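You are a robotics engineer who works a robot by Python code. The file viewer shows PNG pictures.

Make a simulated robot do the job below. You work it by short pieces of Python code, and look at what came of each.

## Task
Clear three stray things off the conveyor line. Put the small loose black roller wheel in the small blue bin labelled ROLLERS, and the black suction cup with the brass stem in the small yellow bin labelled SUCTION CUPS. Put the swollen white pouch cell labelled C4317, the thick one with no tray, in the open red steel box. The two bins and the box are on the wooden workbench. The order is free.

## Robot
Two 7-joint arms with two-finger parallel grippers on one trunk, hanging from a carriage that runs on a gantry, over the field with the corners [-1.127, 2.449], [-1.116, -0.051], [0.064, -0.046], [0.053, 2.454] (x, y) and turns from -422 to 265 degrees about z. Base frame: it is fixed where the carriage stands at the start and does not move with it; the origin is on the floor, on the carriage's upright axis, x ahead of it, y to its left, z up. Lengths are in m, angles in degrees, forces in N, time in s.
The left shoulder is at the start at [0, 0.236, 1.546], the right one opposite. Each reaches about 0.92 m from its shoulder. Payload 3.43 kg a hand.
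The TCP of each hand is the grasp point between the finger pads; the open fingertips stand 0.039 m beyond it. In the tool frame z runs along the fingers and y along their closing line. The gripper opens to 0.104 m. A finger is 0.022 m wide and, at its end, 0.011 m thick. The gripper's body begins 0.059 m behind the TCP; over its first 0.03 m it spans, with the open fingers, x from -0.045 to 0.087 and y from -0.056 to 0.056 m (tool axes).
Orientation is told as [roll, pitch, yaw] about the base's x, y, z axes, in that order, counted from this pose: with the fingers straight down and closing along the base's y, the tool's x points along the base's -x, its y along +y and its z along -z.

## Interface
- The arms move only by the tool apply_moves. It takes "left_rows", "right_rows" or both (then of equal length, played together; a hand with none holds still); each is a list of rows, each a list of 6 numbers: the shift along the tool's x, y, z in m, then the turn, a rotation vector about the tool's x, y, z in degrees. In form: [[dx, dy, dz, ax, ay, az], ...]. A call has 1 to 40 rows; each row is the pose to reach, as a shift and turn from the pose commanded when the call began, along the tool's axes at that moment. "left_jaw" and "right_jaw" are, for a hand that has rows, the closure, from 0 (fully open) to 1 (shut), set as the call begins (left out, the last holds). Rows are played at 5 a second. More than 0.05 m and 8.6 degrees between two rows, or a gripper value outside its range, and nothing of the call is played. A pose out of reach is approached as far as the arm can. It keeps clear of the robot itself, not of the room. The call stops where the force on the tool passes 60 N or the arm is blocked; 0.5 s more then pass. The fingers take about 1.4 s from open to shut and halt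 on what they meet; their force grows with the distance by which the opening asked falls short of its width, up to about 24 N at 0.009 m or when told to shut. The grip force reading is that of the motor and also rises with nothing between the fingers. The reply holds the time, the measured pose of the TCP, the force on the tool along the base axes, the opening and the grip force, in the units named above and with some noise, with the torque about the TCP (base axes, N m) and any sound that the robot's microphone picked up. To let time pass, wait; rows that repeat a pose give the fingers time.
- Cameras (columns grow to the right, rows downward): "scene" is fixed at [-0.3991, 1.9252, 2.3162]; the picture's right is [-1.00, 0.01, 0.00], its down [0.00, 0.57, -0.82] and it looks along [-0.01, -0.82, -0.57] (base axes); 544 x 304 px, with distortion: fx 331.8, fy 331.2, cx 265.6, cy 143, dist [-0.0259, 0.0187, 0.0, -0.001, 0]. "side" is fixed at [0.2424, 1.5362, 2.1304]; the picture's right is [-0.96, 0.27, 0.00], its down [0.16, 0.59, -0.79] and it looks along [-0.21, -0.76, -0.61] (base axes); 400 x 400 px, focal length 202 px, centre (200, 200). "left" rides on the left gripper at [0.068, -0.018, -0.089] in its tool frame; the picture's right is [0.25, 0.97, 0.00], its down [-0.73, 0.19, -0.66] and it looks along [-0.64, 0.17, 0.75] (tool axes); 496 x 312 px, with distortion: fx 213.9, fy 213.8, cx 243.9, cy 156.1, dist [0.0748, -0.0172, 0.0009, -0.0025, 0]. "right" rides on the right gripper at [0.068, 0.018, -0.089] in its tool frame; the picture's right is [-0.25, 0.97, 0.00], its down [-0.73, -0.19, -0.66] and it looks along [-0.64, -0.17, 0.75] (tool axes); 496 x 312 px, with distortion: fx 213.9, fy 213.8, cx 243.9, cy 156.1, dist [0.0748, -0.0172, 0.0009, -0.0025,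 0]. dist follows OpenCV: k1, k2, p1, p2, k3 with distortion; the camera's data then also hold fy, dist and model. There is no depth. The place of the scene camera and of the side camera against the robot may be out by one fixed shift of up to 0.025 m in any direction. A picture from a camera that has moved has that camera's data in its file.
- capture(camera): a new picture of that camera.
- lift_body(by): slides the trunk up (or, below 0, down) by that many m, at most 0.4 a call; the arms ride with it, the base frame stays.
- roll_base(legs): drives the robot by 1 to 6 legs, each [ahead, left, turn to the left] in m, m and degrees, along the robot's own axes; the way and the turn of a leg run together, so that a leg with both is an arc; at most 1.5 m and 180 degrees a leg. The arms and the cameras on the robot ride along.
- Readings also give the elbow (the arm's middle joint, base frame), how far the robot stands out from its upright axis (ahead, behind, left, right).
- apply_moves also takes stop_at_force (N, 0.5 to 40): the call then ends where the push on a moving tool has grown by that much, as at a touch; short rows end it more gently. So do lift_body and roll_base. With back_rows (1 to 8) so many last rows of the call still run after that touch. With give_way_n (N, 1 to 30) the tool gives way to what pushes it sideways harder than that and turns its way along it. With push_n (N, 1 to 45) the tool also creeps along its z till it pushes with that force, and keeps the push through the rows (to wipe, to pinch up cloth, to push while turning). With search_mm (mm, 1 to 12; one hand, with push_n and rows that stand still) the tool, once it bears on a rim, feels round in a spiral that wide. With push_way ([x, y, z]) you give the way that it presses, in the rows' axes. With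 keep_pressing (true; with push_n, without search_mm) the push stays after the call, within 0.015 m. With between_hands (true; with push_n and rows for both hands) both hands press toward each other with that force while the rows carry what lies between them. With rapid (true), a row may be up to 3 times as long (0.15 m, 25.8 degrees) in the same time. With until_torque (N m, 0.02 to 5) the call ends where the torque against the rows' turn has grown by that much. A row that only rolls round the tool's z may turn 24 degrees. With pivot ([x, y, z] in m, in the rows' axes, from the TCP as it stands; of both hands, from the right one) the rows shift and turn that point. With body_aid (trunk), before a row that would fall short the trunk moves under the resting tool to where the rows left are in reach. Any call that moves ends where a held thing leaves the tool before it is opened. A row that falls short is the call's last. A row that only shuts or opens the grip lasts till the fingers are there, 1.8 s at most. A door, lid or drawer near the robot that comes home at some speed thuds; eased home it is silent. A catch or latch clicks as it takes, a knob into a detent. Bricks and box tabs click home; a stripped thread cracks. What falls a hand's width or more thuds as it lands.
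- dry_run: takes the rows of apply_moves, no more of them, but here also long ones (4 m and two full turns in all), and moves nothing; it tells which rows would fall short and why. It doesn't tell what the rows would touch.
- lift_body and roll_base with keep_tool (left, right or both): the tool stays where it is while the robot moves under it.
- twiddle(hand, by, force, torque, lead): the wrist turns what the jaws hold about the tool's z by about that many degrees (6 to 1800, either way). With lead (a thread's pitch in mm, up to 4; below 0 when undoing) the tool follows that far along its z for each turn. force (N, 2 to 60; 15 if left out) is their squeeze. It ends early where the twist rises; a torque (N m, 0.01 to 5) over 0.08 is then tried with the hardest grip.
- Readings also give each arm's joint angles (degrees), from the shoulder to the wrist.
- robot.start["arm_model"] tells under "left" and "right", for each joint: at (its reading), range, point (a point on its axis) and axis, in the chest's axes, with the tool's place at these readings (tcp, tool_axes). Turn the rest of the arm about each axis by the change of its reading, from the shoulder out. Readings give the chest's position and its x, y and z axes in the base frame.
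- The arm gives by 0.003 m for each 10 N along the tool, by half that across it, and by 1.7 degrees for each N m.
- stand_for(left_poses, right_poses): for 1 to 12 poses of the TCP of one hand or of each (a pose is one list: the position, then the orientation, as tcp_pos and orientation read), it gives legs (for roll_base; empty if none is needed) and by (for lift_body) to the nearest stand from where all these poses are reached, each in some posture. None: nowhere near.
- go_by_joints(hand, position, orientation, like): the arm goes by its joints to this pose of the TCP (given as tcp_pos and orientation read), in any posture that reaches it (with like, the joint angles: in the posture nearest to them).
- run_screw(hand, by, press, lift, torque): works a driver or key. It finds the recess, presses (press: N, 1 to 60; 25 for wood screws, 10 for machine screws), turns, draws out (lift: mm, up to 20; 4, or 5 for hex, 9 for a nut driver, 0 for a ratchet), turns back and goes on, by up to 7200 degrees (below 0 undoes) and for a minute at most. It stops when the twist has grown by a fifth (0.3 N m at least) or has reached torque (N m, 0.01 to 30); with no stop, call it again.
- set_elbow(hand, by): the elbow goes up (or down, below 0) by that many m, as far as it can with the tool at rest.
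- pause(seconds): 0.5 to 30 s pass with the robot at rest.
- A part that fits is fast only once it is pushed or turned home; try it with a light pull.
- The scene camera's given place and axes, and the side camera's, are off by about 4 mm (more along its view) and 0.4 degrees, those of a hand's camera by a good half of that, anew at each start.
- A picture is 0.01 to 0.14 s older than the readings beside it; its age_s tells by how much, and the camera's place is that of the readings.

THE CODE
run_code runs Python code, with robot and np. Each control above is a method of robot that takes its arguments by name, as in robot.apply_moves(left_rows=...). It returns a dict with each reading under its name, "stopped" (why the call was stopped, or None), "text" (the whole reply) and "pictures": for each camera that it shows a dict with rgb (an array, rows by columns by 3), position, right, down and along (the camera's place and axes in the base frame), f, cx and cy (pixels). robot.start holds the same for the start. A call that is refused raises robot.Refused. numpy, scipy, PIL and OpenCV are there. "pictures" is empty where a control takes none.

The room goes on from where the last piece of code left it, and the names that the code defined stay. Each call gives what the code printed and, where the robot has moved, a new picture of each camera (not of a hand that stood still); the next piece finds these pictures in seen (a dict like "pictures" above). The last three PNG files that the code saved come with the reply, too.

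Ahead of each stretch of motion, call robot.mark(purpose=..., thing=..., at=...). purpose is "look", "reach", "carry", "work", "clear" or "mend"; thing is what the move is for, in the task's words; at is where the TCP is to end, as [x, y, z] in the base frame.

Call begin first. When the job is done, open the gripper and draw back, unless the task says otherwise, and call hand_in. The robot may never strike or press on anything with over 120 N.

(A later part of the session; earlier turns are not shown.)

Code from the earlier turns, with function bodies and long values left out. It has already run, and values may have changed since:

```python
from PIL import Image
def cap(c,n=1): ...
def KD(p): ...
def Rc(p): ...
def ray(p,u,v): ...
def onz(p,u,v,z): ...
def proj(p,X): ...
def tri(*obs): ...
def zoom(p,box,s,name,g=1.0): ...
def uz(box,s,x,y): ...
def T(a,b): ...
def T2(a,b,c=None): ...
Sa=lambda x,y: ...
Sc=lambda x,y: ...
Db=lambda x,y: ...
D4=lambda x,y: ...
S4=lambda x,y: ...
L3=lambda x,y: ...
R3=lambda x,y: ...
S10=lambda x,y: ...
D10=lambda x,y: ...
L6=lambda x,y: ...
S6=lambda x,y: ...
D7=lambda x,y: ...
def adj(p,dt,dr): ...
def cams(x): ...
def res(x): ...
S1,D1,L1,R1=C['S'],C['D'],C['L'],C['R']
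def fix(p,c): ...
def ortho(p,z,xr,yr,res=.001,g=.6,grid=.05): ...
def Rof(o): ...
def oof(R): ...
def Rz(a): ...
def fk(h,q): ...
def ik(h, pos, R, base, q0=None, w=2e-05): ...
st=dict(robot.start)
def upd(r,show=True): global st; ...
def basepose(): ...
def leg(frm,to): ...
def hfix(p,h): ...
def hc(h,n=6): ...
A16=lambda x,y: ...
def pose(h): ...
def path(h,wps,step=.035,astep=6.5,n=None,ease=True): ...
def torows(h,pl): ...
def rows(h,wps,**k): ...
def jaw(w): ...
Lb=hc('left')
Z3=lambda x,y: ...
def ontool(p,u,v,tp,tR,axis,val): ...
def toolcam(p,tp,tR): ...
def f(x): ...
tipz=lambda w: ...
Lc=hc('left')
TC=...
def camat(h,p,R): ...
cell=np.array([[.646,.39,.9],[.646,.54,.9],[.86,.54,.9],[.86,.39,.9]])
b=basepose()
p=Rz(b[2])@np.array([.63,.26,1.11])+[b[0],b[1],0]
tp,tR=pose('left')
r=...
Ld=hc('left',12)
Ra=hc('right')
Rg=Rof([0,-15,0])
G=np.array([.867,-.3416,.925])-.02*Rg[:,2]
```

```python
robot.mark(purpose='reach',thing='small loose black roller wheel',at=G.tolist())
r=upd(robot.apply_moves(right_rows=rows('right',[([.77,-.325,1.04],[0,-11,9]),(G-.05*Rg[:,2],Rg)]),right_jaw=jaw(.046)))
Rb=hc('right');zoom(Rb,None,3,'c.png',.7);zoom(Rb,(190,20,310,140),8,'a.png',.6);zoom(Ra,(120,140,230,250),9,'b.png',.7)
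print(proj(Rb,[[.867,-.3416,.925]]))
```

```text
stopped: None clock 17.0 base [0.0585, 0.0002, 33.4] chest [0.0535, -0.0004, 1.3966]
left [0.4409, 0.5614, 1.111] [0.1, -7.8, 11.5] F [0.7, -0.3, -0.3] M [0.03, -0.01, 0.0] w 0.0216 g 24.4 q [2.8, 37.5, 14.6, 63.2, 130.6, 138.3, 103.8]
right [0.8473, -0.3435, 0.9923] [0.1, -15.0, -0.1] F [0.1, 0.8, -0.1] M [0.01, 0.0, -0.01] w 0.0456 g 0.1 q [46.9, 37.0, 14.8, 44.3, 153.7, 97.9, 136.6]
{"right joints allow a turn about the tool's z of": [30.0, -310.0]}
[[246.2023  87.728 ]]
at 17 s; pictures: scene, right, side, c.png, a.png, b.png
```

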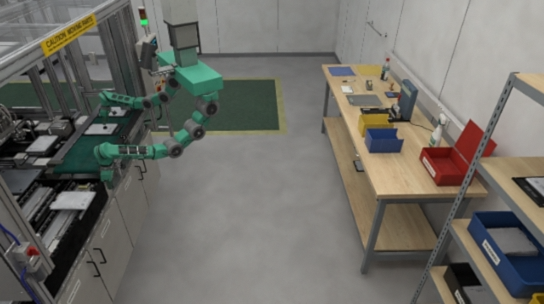

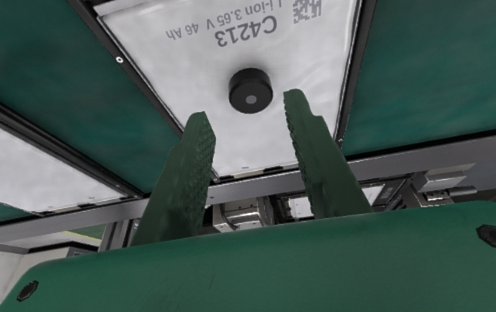

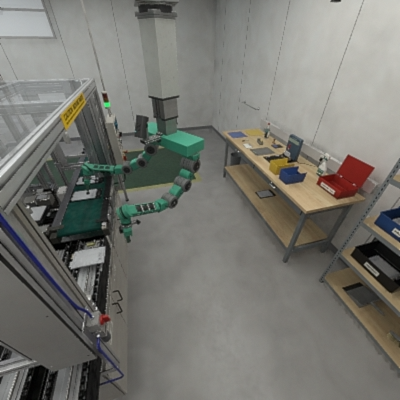

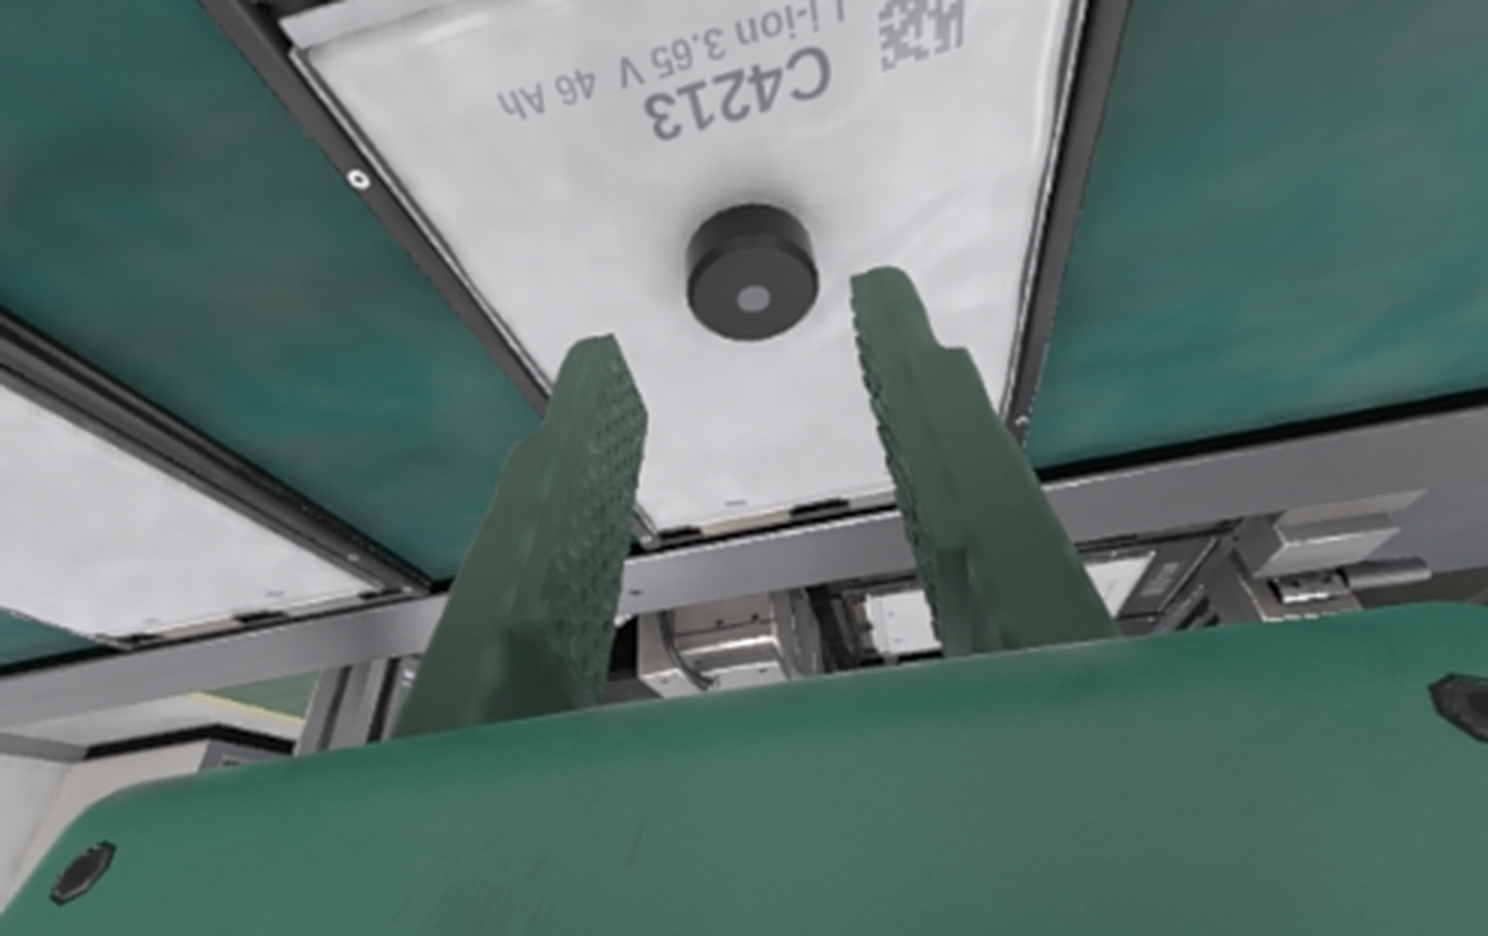

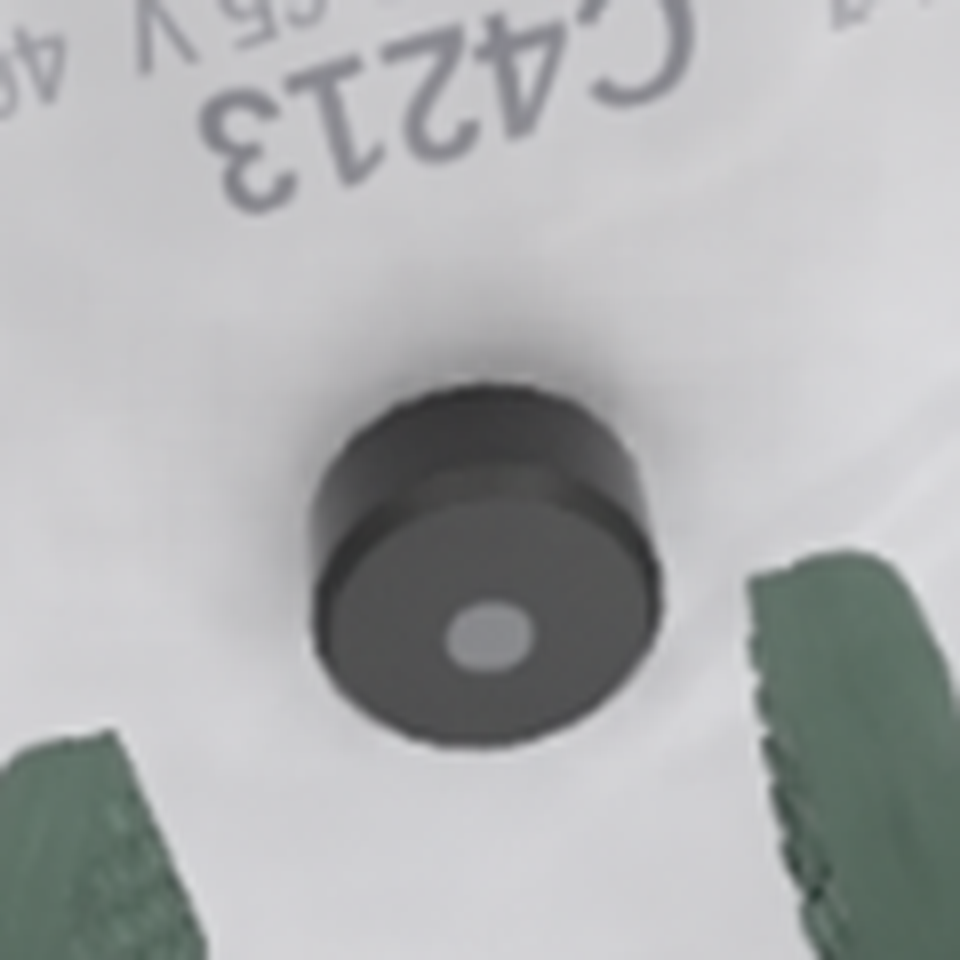

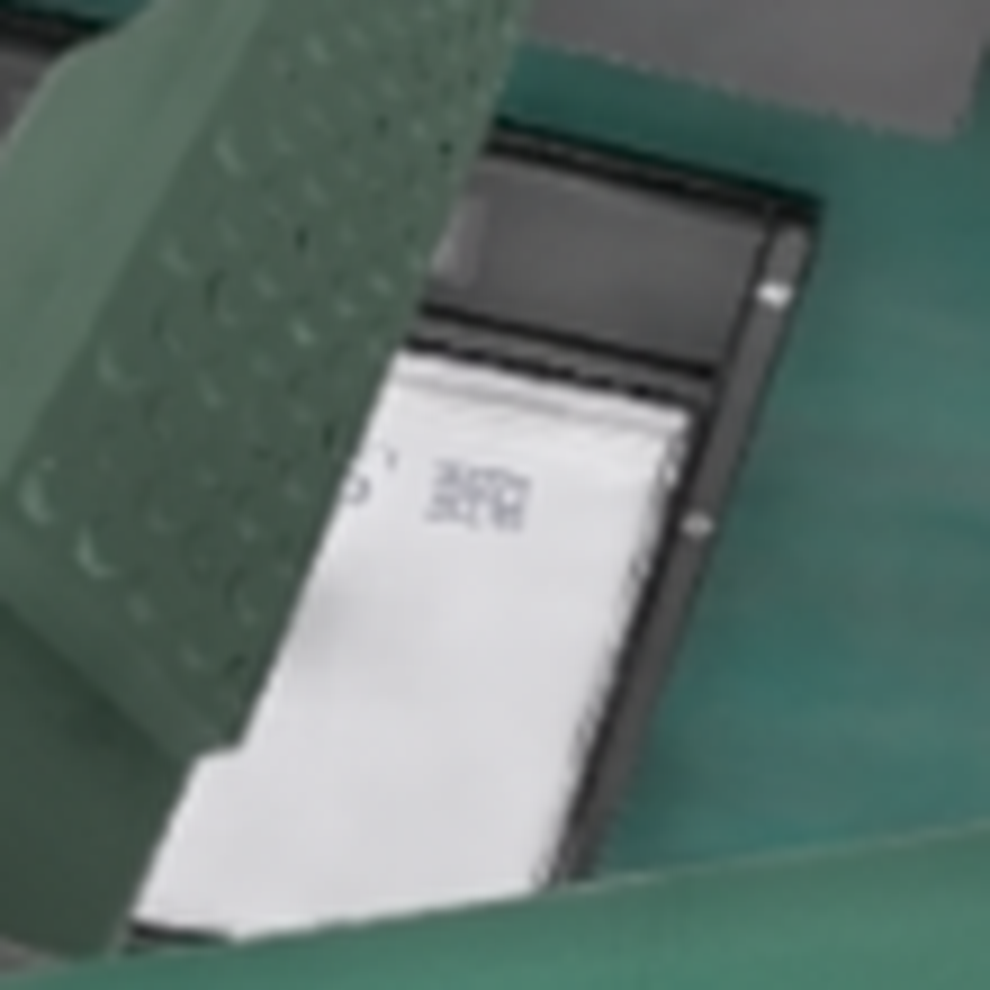

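```python
B8=lambda x,y:uz((190,20),8,x,y);Lb12=lambda x,y:uz((0,90),12,x,y);Ra9=lambda x,y:uz((120,140),9,x,y)
top=tri((Rb,*B8(490,636)),(Lb,*Lb12(265,706)));print('hub',top)
print('qr1',tri((Rb,*Z3(882,70)),(Lb,*Lb12(240,322))),tri((Rb,*Z3(882,70)),(Ra,*Ra9(425,520))))
print('qr2',tri((Rb,*Z3(962,46)),(Lb,*Lb12(372,305))),tri((Rb,*Z3(962,46)),(Ra,*Ra9(523,530))))
print('corner',tri((Rb,*Z3(279,20)),(R1,*uz((300,170),10,180,348))))
zt=top[0][2]
for q in[(318,640),(660,590),(480,748),(500,497)]: print(onz(Rb,*B8(*q),zt-.001))
for z in(.912,.915,.918,.921): print(onz(Rb,*B8(490,383),z))
tp,tR=pose('right')
for q in[(611,334),(648,413),(850,277)]: print(ontool(Rb,*Z3(*q),tp,tR,2,tipz(.0456)))
```

```text
hub (array([ 0.868 , -0.3396,  0.9351]), [0.0014, 0.0014])
qr1 (array([ 0.8332, -0.3037,  0.9182]), [0.0015, 0.0015]) (array([ 0.836 , -0.3027,  0.9166]), [0.0005, 0.0005])
qr2 (array([ 0.8332, -0.2881,  0.9183]), [0.0017, 0.0017]) (array([ 0.8379, -0.2859,  0.9133]), [0.0005, 0.0005])
corner (array([ 0.7992, -0.4139,  0.9087]), [0.0017, 0.0017])
[ 0.8664 -0.3551  0.9341]
[ 0.8702 -0.3236  0.9341]
[ 0.8843 -0.3438  0.9341]
[ 0.8562 -0.3355  0.9341]
[ 0.8603 -0.3354  0.912 ]
[ 0.8583 -0.3353  0.915 ]
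[ 0.8563 -0.3351  0.918 ]
[ 0.8543 -0.3349  0.921 ]
[ 0.0089 -0.0224  0.0279]
[-0.0113 -0.0218  0.0279]
[0.0089 0.0253 0.0279]
at 17 s; pictures: none, as the robot has not moved
```

```python
G=np.array([.8645,-.3405,.9497])
robot.mark(purpose='reach',thing='small loose black roller wheel',at=G.tolist())
r=upd(robot.apply_moves(right_rows=rows('right',[(G,Rg)],step=.016),right_jaw=jaw(.042)))
if r['stopped'] is None and abs(r['right_contact_force'][2])<4 and np.linalg.norm(np.array(r['right_tcp_pos'])-G)<.004:
    r=upd(robot.apply_moves(right_rows=[[0]*6],right_jaw=1))
Rc_=hc('right');zoom(Rc_,(140,40,360,240),5,'c.png',.6)
```

```text
stopped: None clock 18.2 base [0.0586, 0.0002, 33.4] chest [0.0537, -0.0005, 1.3966]
left [0.441, 0.5612, 1.111] [0.1, -7.8, 11.5] F [0.2, 0.7, 0.0] M [0.0, 0.05, 0.01] w 0.0216 g 24.2 q [2.8, 37.5, 14.6, 63.2, 130.6, 138.3, 103.8]
right [0.8672, -0.3398, 0.9509] [0.1, -15.0, -0.1] F [0.1, -0.2, 0.2] M [-0.02, 0.02, 0.04] w 0.0418 g 0.2 q [46.2, 46.9, 5.9, 33.8, 158.7, 85.5, 141.8]
{"right joints allow a turn about the tool's z of": [30.0, -310.0]}
stopped: None clock 19.1 base [0.0586, 0.0002, 33.4] chest [0.0535, -0.0004, 1.3966]
left [0.4409, 0.5613, 1.111] [0.1, -7.8, 11.5] F [0.1, 0.5, -0.7] M [0.01, 0.01, -0.04] w 0.0216 g 23.9 q [2.8, 37.5, 14.6, 63.2, 130.6, 138.3, 103.8]
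right [0.8668, -0.3395, 0.9504] [0.1, -15.0, 0.0] F [0.0, 0.2, -0.1] M [0.01, 0.03, 0.03] w 0.0339 g 23.7 q [46.2, 46.9, 5.9, 33.8, 158.8, 85.5, 141.8]
{'left_mean force': [0.21, -0.08, -0.03], 'right_mean force': [0.06, 0.01, -0.27], "right joints allow a turn about the tool's z of": [30.0, -310.0]}
at 19 s; pictures: scene, right, side, c.png
```

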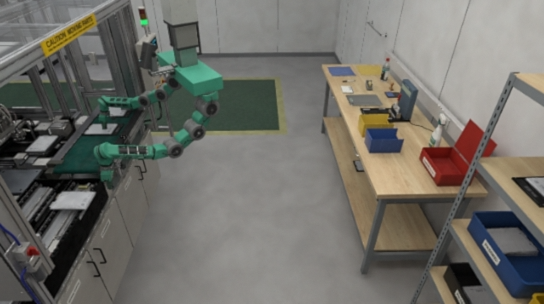

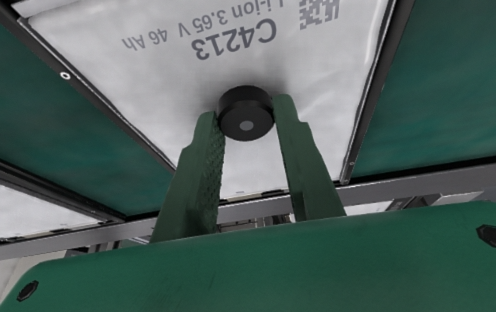

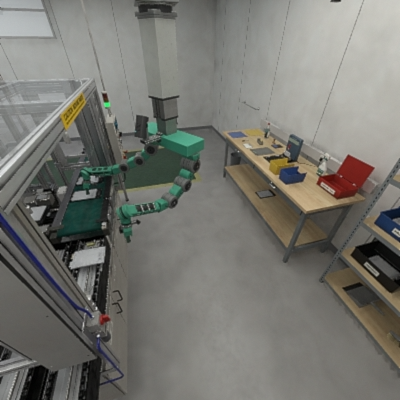

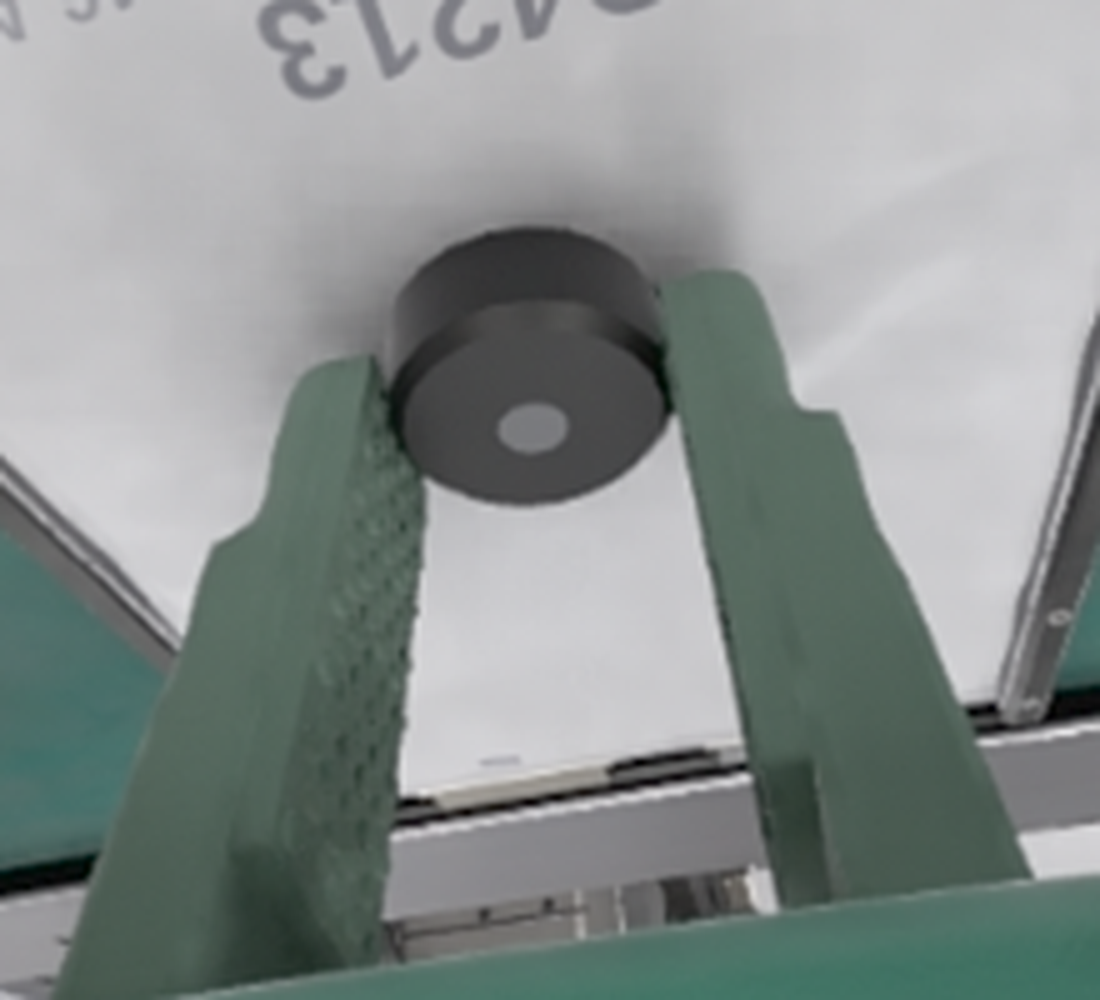

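```python
print('shelf foot',onz(D1,321,281,0))
b=basepose();W=lambda rel:Rz(b[2])@np.array(rel)+[b[0],b[1],0]
pr,pl_=W([.49,-.115,1.12]),W([.535,.115,1.12])
tp,tR=pose('right')
rr=rows('right',[(tp+[-.006,0,.05],tR),([.76,-.22,1.09],[0,-9,6]),(pr,[0,0,b[2]-12])],step=.042)
rl=rows('left',[(pl_,[0,0,b[2]-12])],n=len(rr))
d=robot.dry_run(left_rows=rl,right_rows=rr)['text'];print(len(rr),d)
if d.startswith('every'):
    robot.mark(purpose='carry',thing='small loose black roller wheel',at=pr.tolist())
    r=upd(robot.apply_moves(left_rows=rl,right_rows=rr))
    Le=hc('left',12);Re=hc('right',12)
    zoom(Le,None,3,'a.png',.55);zoom(Re,None,3,'b.png',.55)
```

```text
shelf foot [-1.4368  0.7183  0.    ]
18 every row is in reach
stopped: None clock 23.4 base [0.0586, 0.0002, 33.4] chest [0.0547, 0.0012, 1.3992]
left [0.4373, 0.3904, 1.1208] [0.0, 0.1, 21.2] F [0.3, -0.2, 0.3] M [-0.05, 0.0, 0.04] w 0.0216 g 24.1 q [-12.7, 13.3, 47.6, 56.7, 107.8, 161.9, 108.3]
right [0.5252, 0.175, 1.1168] [-0.3, -0.2, 21.3] F [0.2, -0.5, 0.4] M [-0.01, 0.0, -0.01] w 0.0339 g 23.8 q [-14.3, -0.9, 60.7, 58.5, 104.5, 165.0, 131.1]
{"left joints allow a turn about the tool's z of": [300.0, -60.0], "right joints allow a turn about the tool's z of": [40.0, -320.0]}
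at 23 s; pictures: scene, right, left, side, a.png, b.png
```

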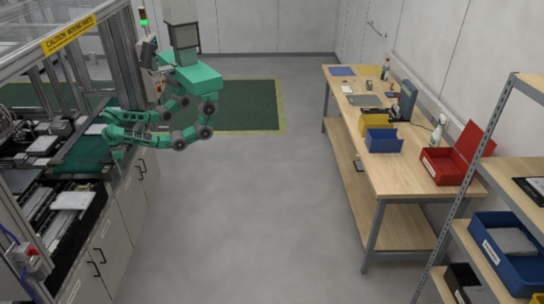

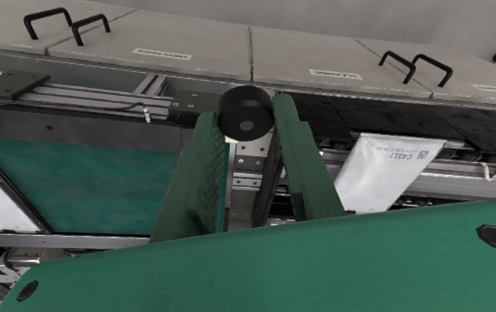

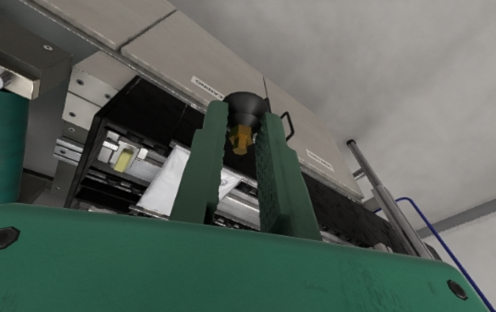

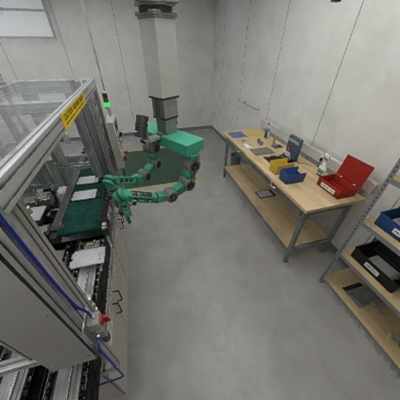

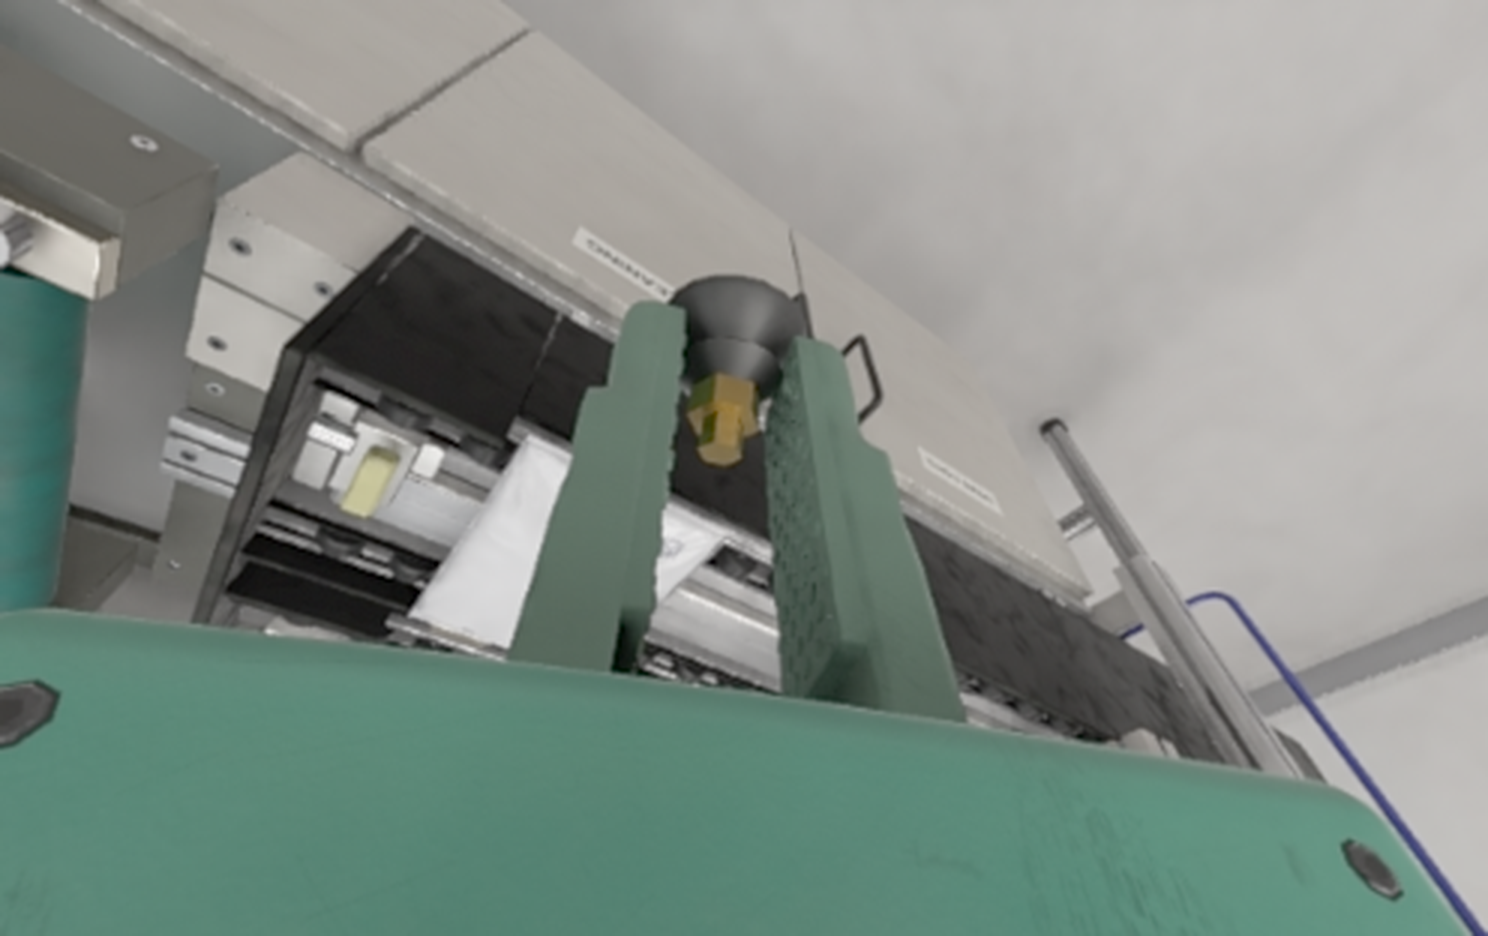

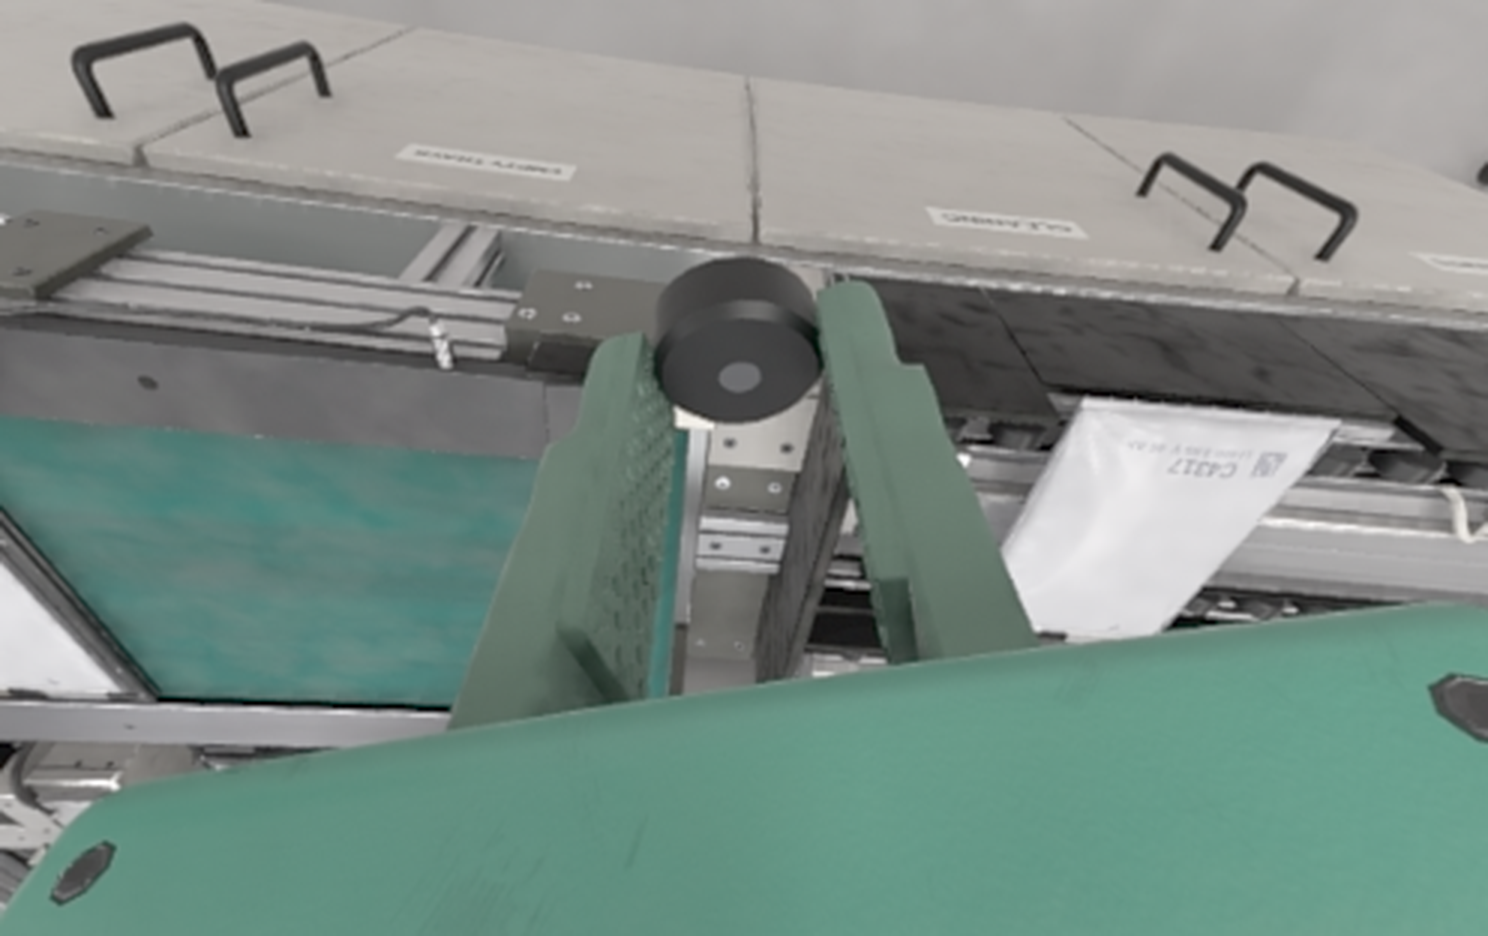

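```python
robot.mark(purpose='carry',thing='roller wheel and suction cup',at=[-1.265,-.03,1.12])
lg=leg(basepose(),[-.76,-.038,193]);print(lg)
r=upd(robot.roll_base(legs=[lg]))
Lf=hc('left',8);Rf=hc('right',8);Sf=fix(cap('scene',8),'S');Df=fix(cap('side',8),'D')
zoom(Lf,None,3,'a.png',.7);zoom(Rf,None,3,'b.png',.7);zoom(Sf,(320,50,520,220),6,'c.png',.8)
```

```text
[0.4031931897196999, 1.0815364244692576, 159.6]
stopped: None clock 30.5 base [-0.7552, -0.0299, -167.1] chest [-0.7573, -0.0287, 1.3989]
left [-1.2536, -0.2586, 1.1204] [0.2, 0.0, -179.2] F [-0.6, -0.3, 0.3] M [0.0, 0.0, 0.01] w 0.0216 g 23.7 q [-12.9, 13.4, 47.4, 56.5, 107.6, 161.8, 108.4]
right [-1.2601, -0.0276, 1.1173] [-0.4, 0.0, -179.3] F [-0.8, 0.1, -0.5] M [0.01, -0.02, 0.0] w 0.0339 g 24.5 q [-14.2, -0.9, 60.6, 58.5, 104.5, 164.9, 131.1]
{'cut short': 'leg 1'}
at 30 s; pictures: scene, right, left, side, a.png, b.png, c.png
```

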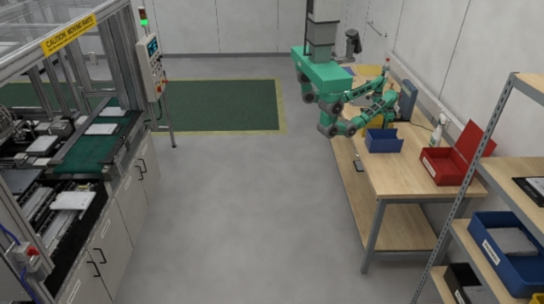

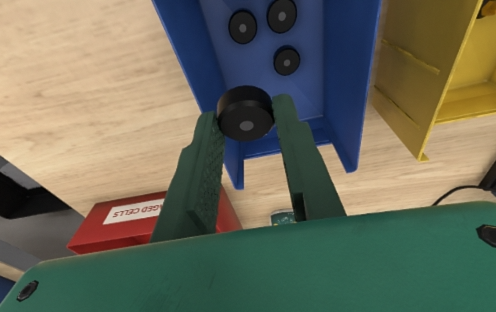

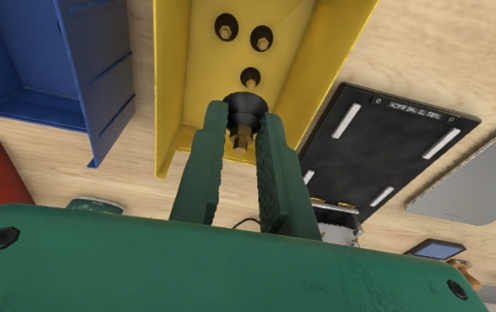

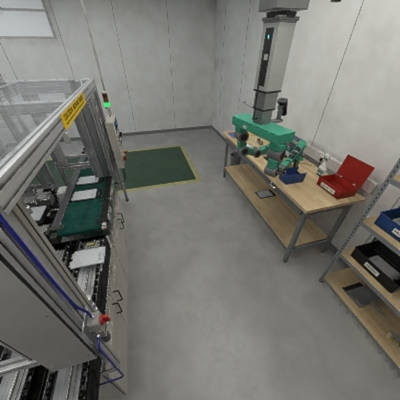

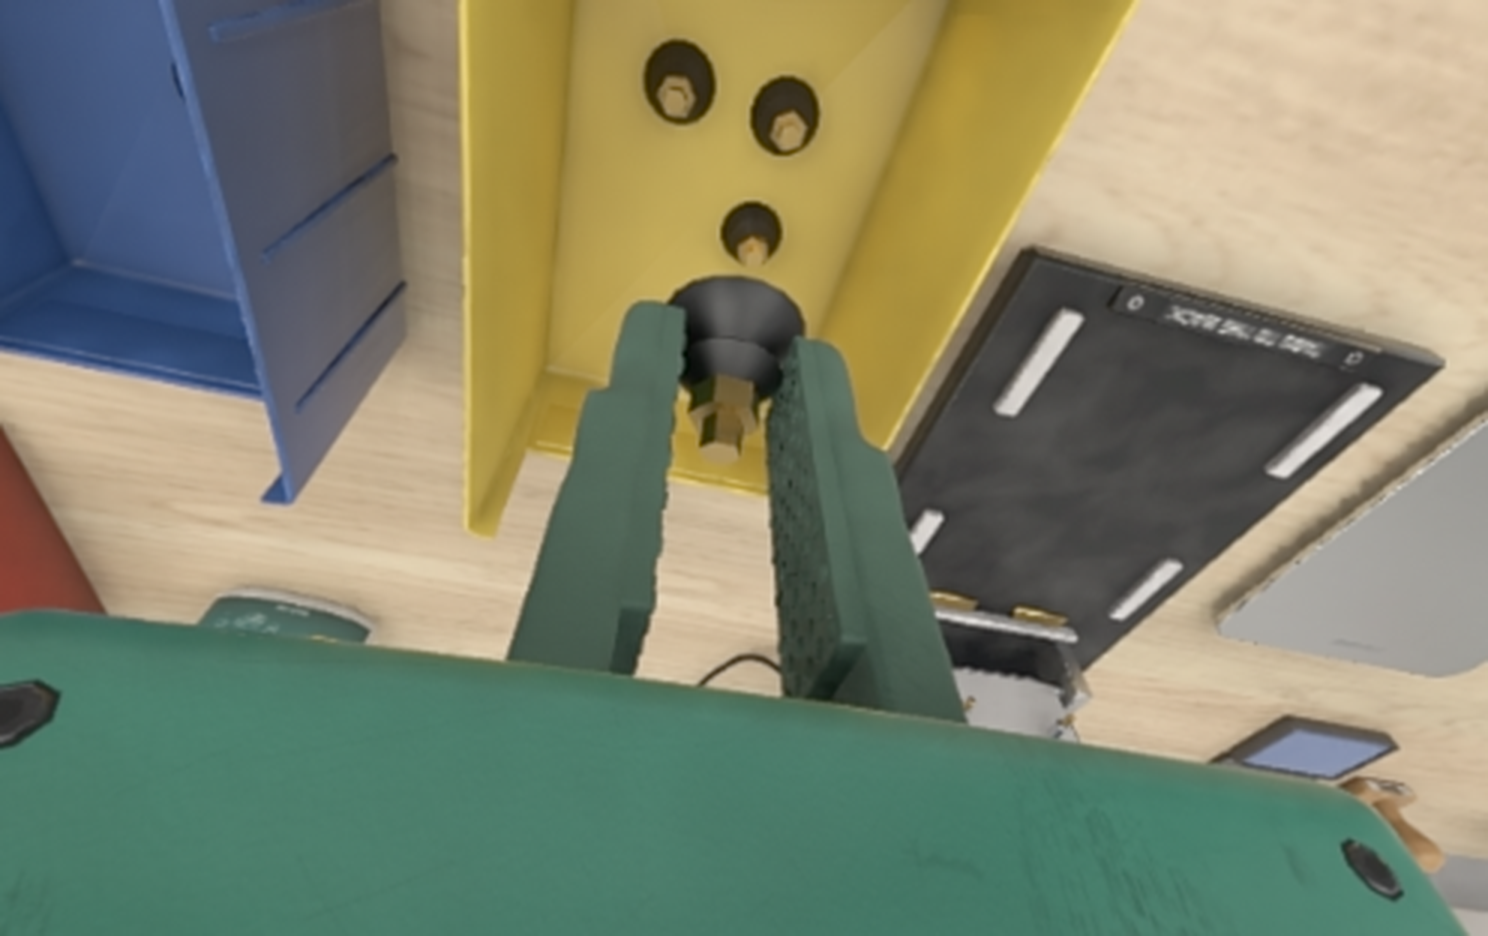

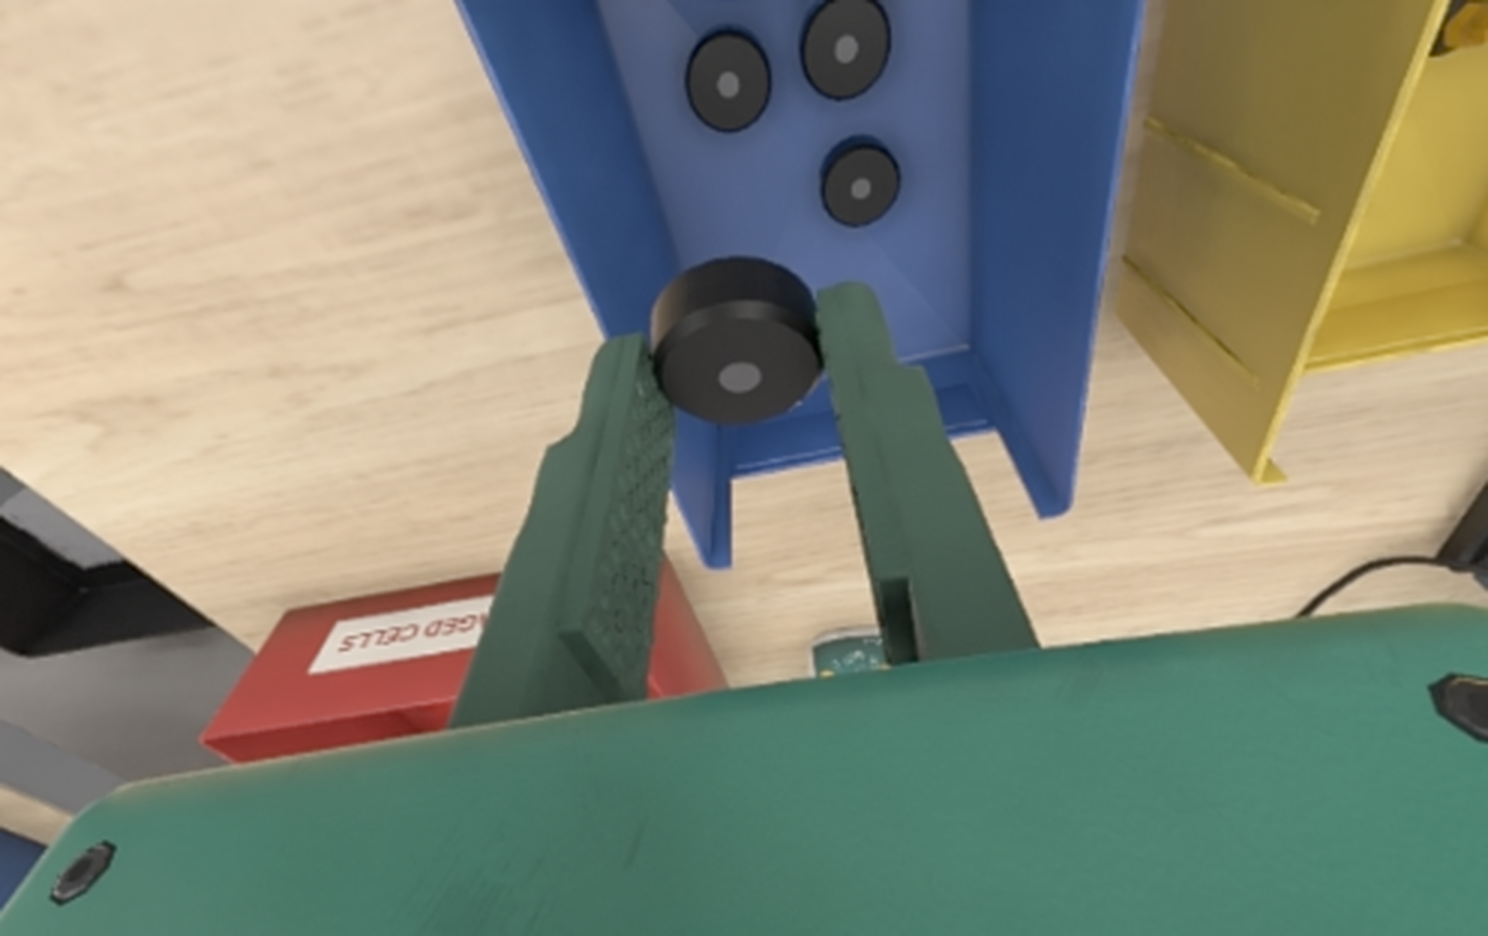

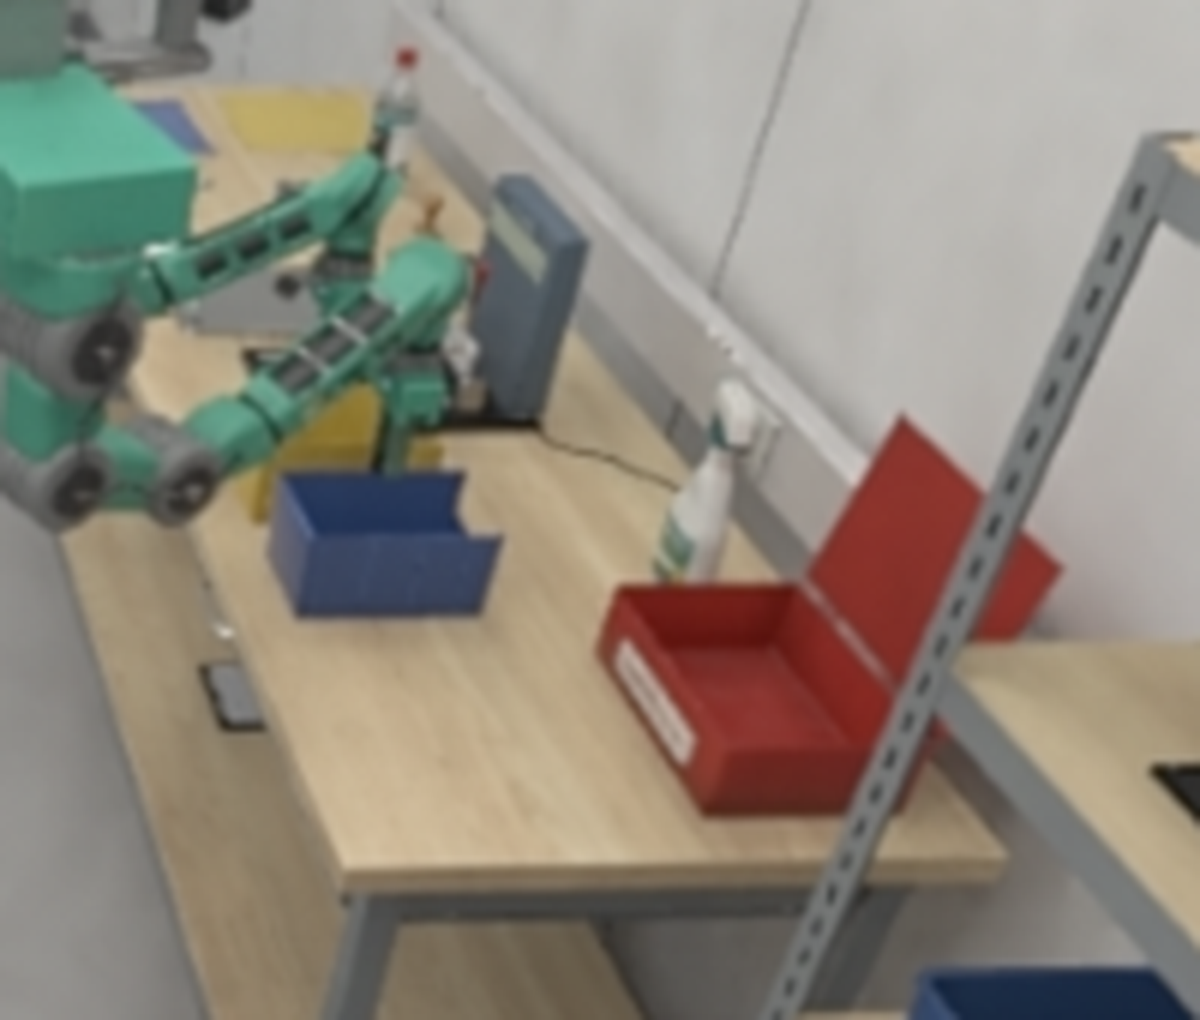

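```python
print('blue rim -y back',tri((Lf,*Z3(290,503)),(Rf,*Z3(1071,510))))
print('yel rim +y back',tri((Lf,*Z3(468,530)),(Rf,*Z3(1255,481))))
print('yel floor -y back?',onz(Rf,*Z3(1466,240),.903),'yel floor +y back',onz(Lf,*Z3(548,370),.903))
print('blue floor',onz(Lf,*Z3(76,262),.903),onz(Rf,*Z3(970,346),.903))
print('outer bottoms',onz(Lf,*Z3(406,338),.9),onz(Rf,*Z3(1116,312),.9))
print('cup hex',tri((Lf,*Z3(789,130)),(Rf,*Z3(1468,25))))
for z in(1.01,1.02):
  print('blue rim',[onz(Rf,*Z3(*q),z).round(3) for q in[(458,0),(605,335),(708,568),(1071,510),(1143,0)]])
  print('yel rim',[onz(Lf,*Z3(*q),z).round(3) for q in[(461,0),(468,530),(888,450),(1137,0)]])
print('rollers',[onz(Rf,*Z3(*q),.919).round(3) for q in[(728,85),(846,49),(861,188),(686,80),(771,80)]])
print('cups',[onz(Lf,*Z3(*q),.904).round(3) for q in[(680,82),(785,115),(751,232),(644,80),(716,84)]])
print('red',tri((Rf,*Z3(201,739)),(S1,*S6(727,750)[1]),(D1,*D7(882,542)[1])),tri((Rf,*Z3(287,611)),(S1,*S6(705,812)[1]),(D1,*D7(857,588)[1])),onz(Rf,*Z3(287,611),.9))
Image.fromarray(np.hstack([ortho(Rf,.904,(-1.45,-1.15),(-.18,.08),.0005,g=.8),ortho(Lf,.904,(-1.45,-1.15),(-.4,-.14),.0005,g=.8)])).save('a.png')
zoom(Df,(225,115,325,205),11,'b.png',.8)
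```

```text
blue rim -y back (array([-1.3954, -0.1258,  1.0263]), [0.0004, 0.0004])
yel rim +y back (array([-1.397 , -0.1882,  1.0241]), [0.0003, 0.0003])
yel floor -y back? [-1.394  -0.3333  0.903 ] yel floor +y back [-1.3947 -0.1947  0.903 ]
blue floor [-1.3934  0.0168  0.903 ] [-1.3954 -0.1208  0.903 ]
outer bottoms [-1.3966 -0.1218  0.9   ] [-1.3952 -0.1921  0.9   ]
cup hex (array([-1.2665, -0.2763,  0.9289]), [0.0249, 0.0249])
blue rim [array([-1.198,  0.027,  1.01 ]), array([-1.29 ,  0.026,  1.01 ]), array([-1.416,  0.025,  1.01 ]), array([-1.414, -0.133,  1.01 ]), array([-1.238, -0.132,  1.01 ])]
yel rim [array([-1.22 , -0.183,  1.01 ]), array([-1.413, -0.184,  1.01 ]), array([-1.323, -0.344,  1.01 ]), array([-1.177, -0.343,  1.01 ])]
blue rim [array([-1.198,  0.023,  1.02 ]), array([-1.285,  0.023,  1.02 ]), array([-1.405,  0.021,  1.02 ]), array([-1.403, -0.129,  1.02 ]), array([-1.235, -0.128,  1.02 ])]
yel rim [array([-1.218, -0.186,  1.02 ]), array([-1.401, -0.187,  1.02 ]), array([-1.316, -0.339,  1.02 ]), array([-1.177, -0.337,  1.02 ])]
rollers [array([-1.246, -0.027,  0.919]), array([-1.246, -0.072,  0.919]), array([-1.296, -0.072,  0.919]), array([-1.241, -0.012,  0.919]), array([-1.249, -0.043,  0.919])]
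cups [array([-1.242, -0.236,  0.904]), array([-1.242, -0.281,  0.904]), array([-1.292, -0.281,  0.904]), array([-1.245, -0.222,  0.904]), array([-1.239, -0.251,  0.904])]
red (array([-1.5065,  0.3817,  0.9969]), [0.0039, 0.0027, 0.0035]) (array([-1.5088,  0.3781,  0.9082]), [0.0036, 0.0014, 0.0037]) [-1.5123  0.385   0.9   ]
at 30 s; pictures: a.png, b.png
```

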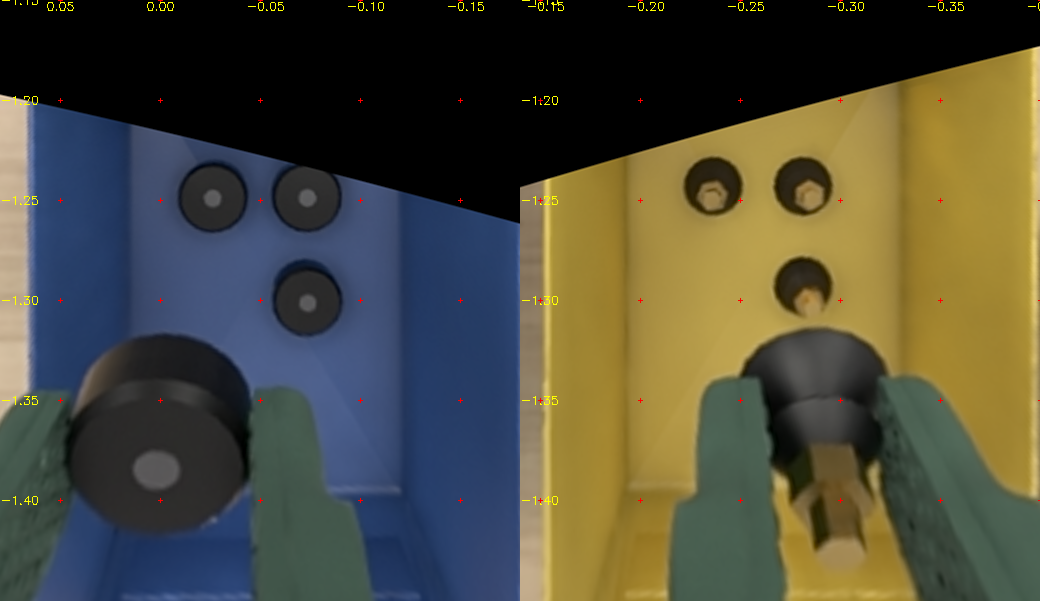

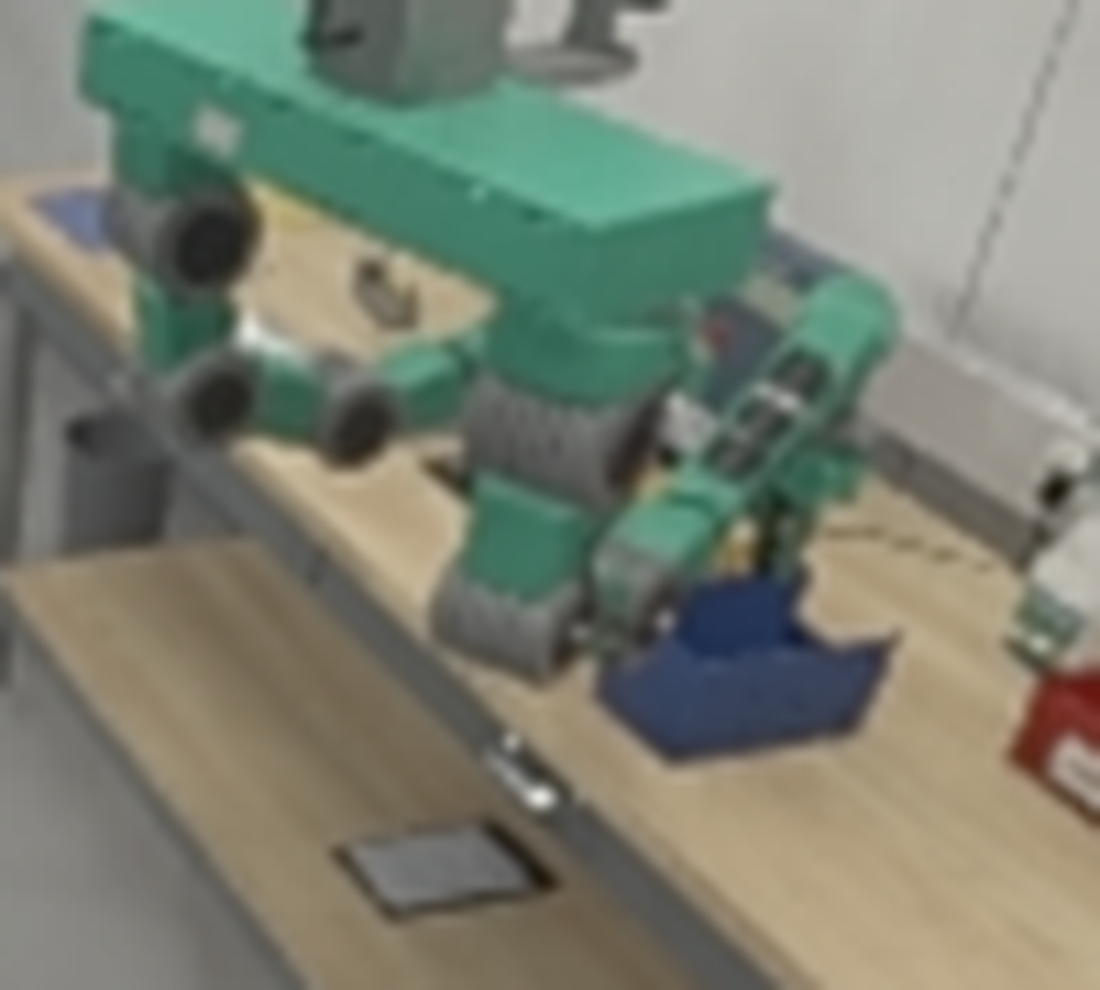

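```python
RL=Rof([0,-17,180.3]);RR=Rof([0,-14,180.3])
GL=np.array([-1.342,-.2632,.935]);GR=np.array([-1.343,-.0522,.938])
b=basepose()
for h,g,R in(('left',GL,RL),('right',GR,RR)):
    print(ik(h,g,R,b,st[h+'_joint angles']))
def wp(g,R): return [(g+[.022,0,.145],R),(g+[.004,0,.08],R),(g+[0,0,.012],R)]
rl=rows('left',wp(GL,RL),step=.026);rr=rows('right',wp(GR,RR),n=len(rl))
d=robot.dry_run(left_rows=rl,right_rows=rr);print(len(rl),d['text'],st['left_elbow'],st['right_elbow'])
for x in(.02,.03,.04): print(ontool(Lf,*Z3(1486,880),*pose('left'),0,x),ontool(Lf,*Z3(1000,735),*pose('left'),0,x))
```

```text
(array([-12.5,  21.3,  21.6,  50.4, 153. ,  91.1, 152.9]), 0.0, array([[-0.705, -0.259,  1.502],
       [-0.705, -0.259,  1.399],
       [-0.763, -0.259,  1.248],
       [-0.901, -0.26 ,  1.155],
       [-1.024, -0.261,  1.125],
       [-1.279, -0.263,  1.14 ],
       [-1.3  , -0.263,  1.073]]))
(array([-14.3,  30.7, -12.5,  82.4, 139.9, 108. , 170. ]), 0.0086, array([[-0.81 ,  0.201,  1.502],
       [-0.81 ,  0.201,  1.399],
       [-0.883,  0.164,  1.26 ],
       [-0.96 ,  0.124,  1.118],
       [-1.071,  0.067,  1.103],
       [-1.295, -0.048,  1.15 ],
       [-1.311, -0.049,  1.081]]))
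10 every row is in reach [-0.9017, -0.2569, 1.1951] [-0.9461, 0.1336, 1.189]
[ 0.02    0.0676 -0.0655] [ 0.02    0.0216 -0.0587]
[ 0.03    0.0507 -0.0701] [ 0.03    0.0139 -0.0646]
[ 0.04    0.0338 -0.0746] [ 0.04    0.0062 -0.0705]
at 30 s; pictures: scene, side
```

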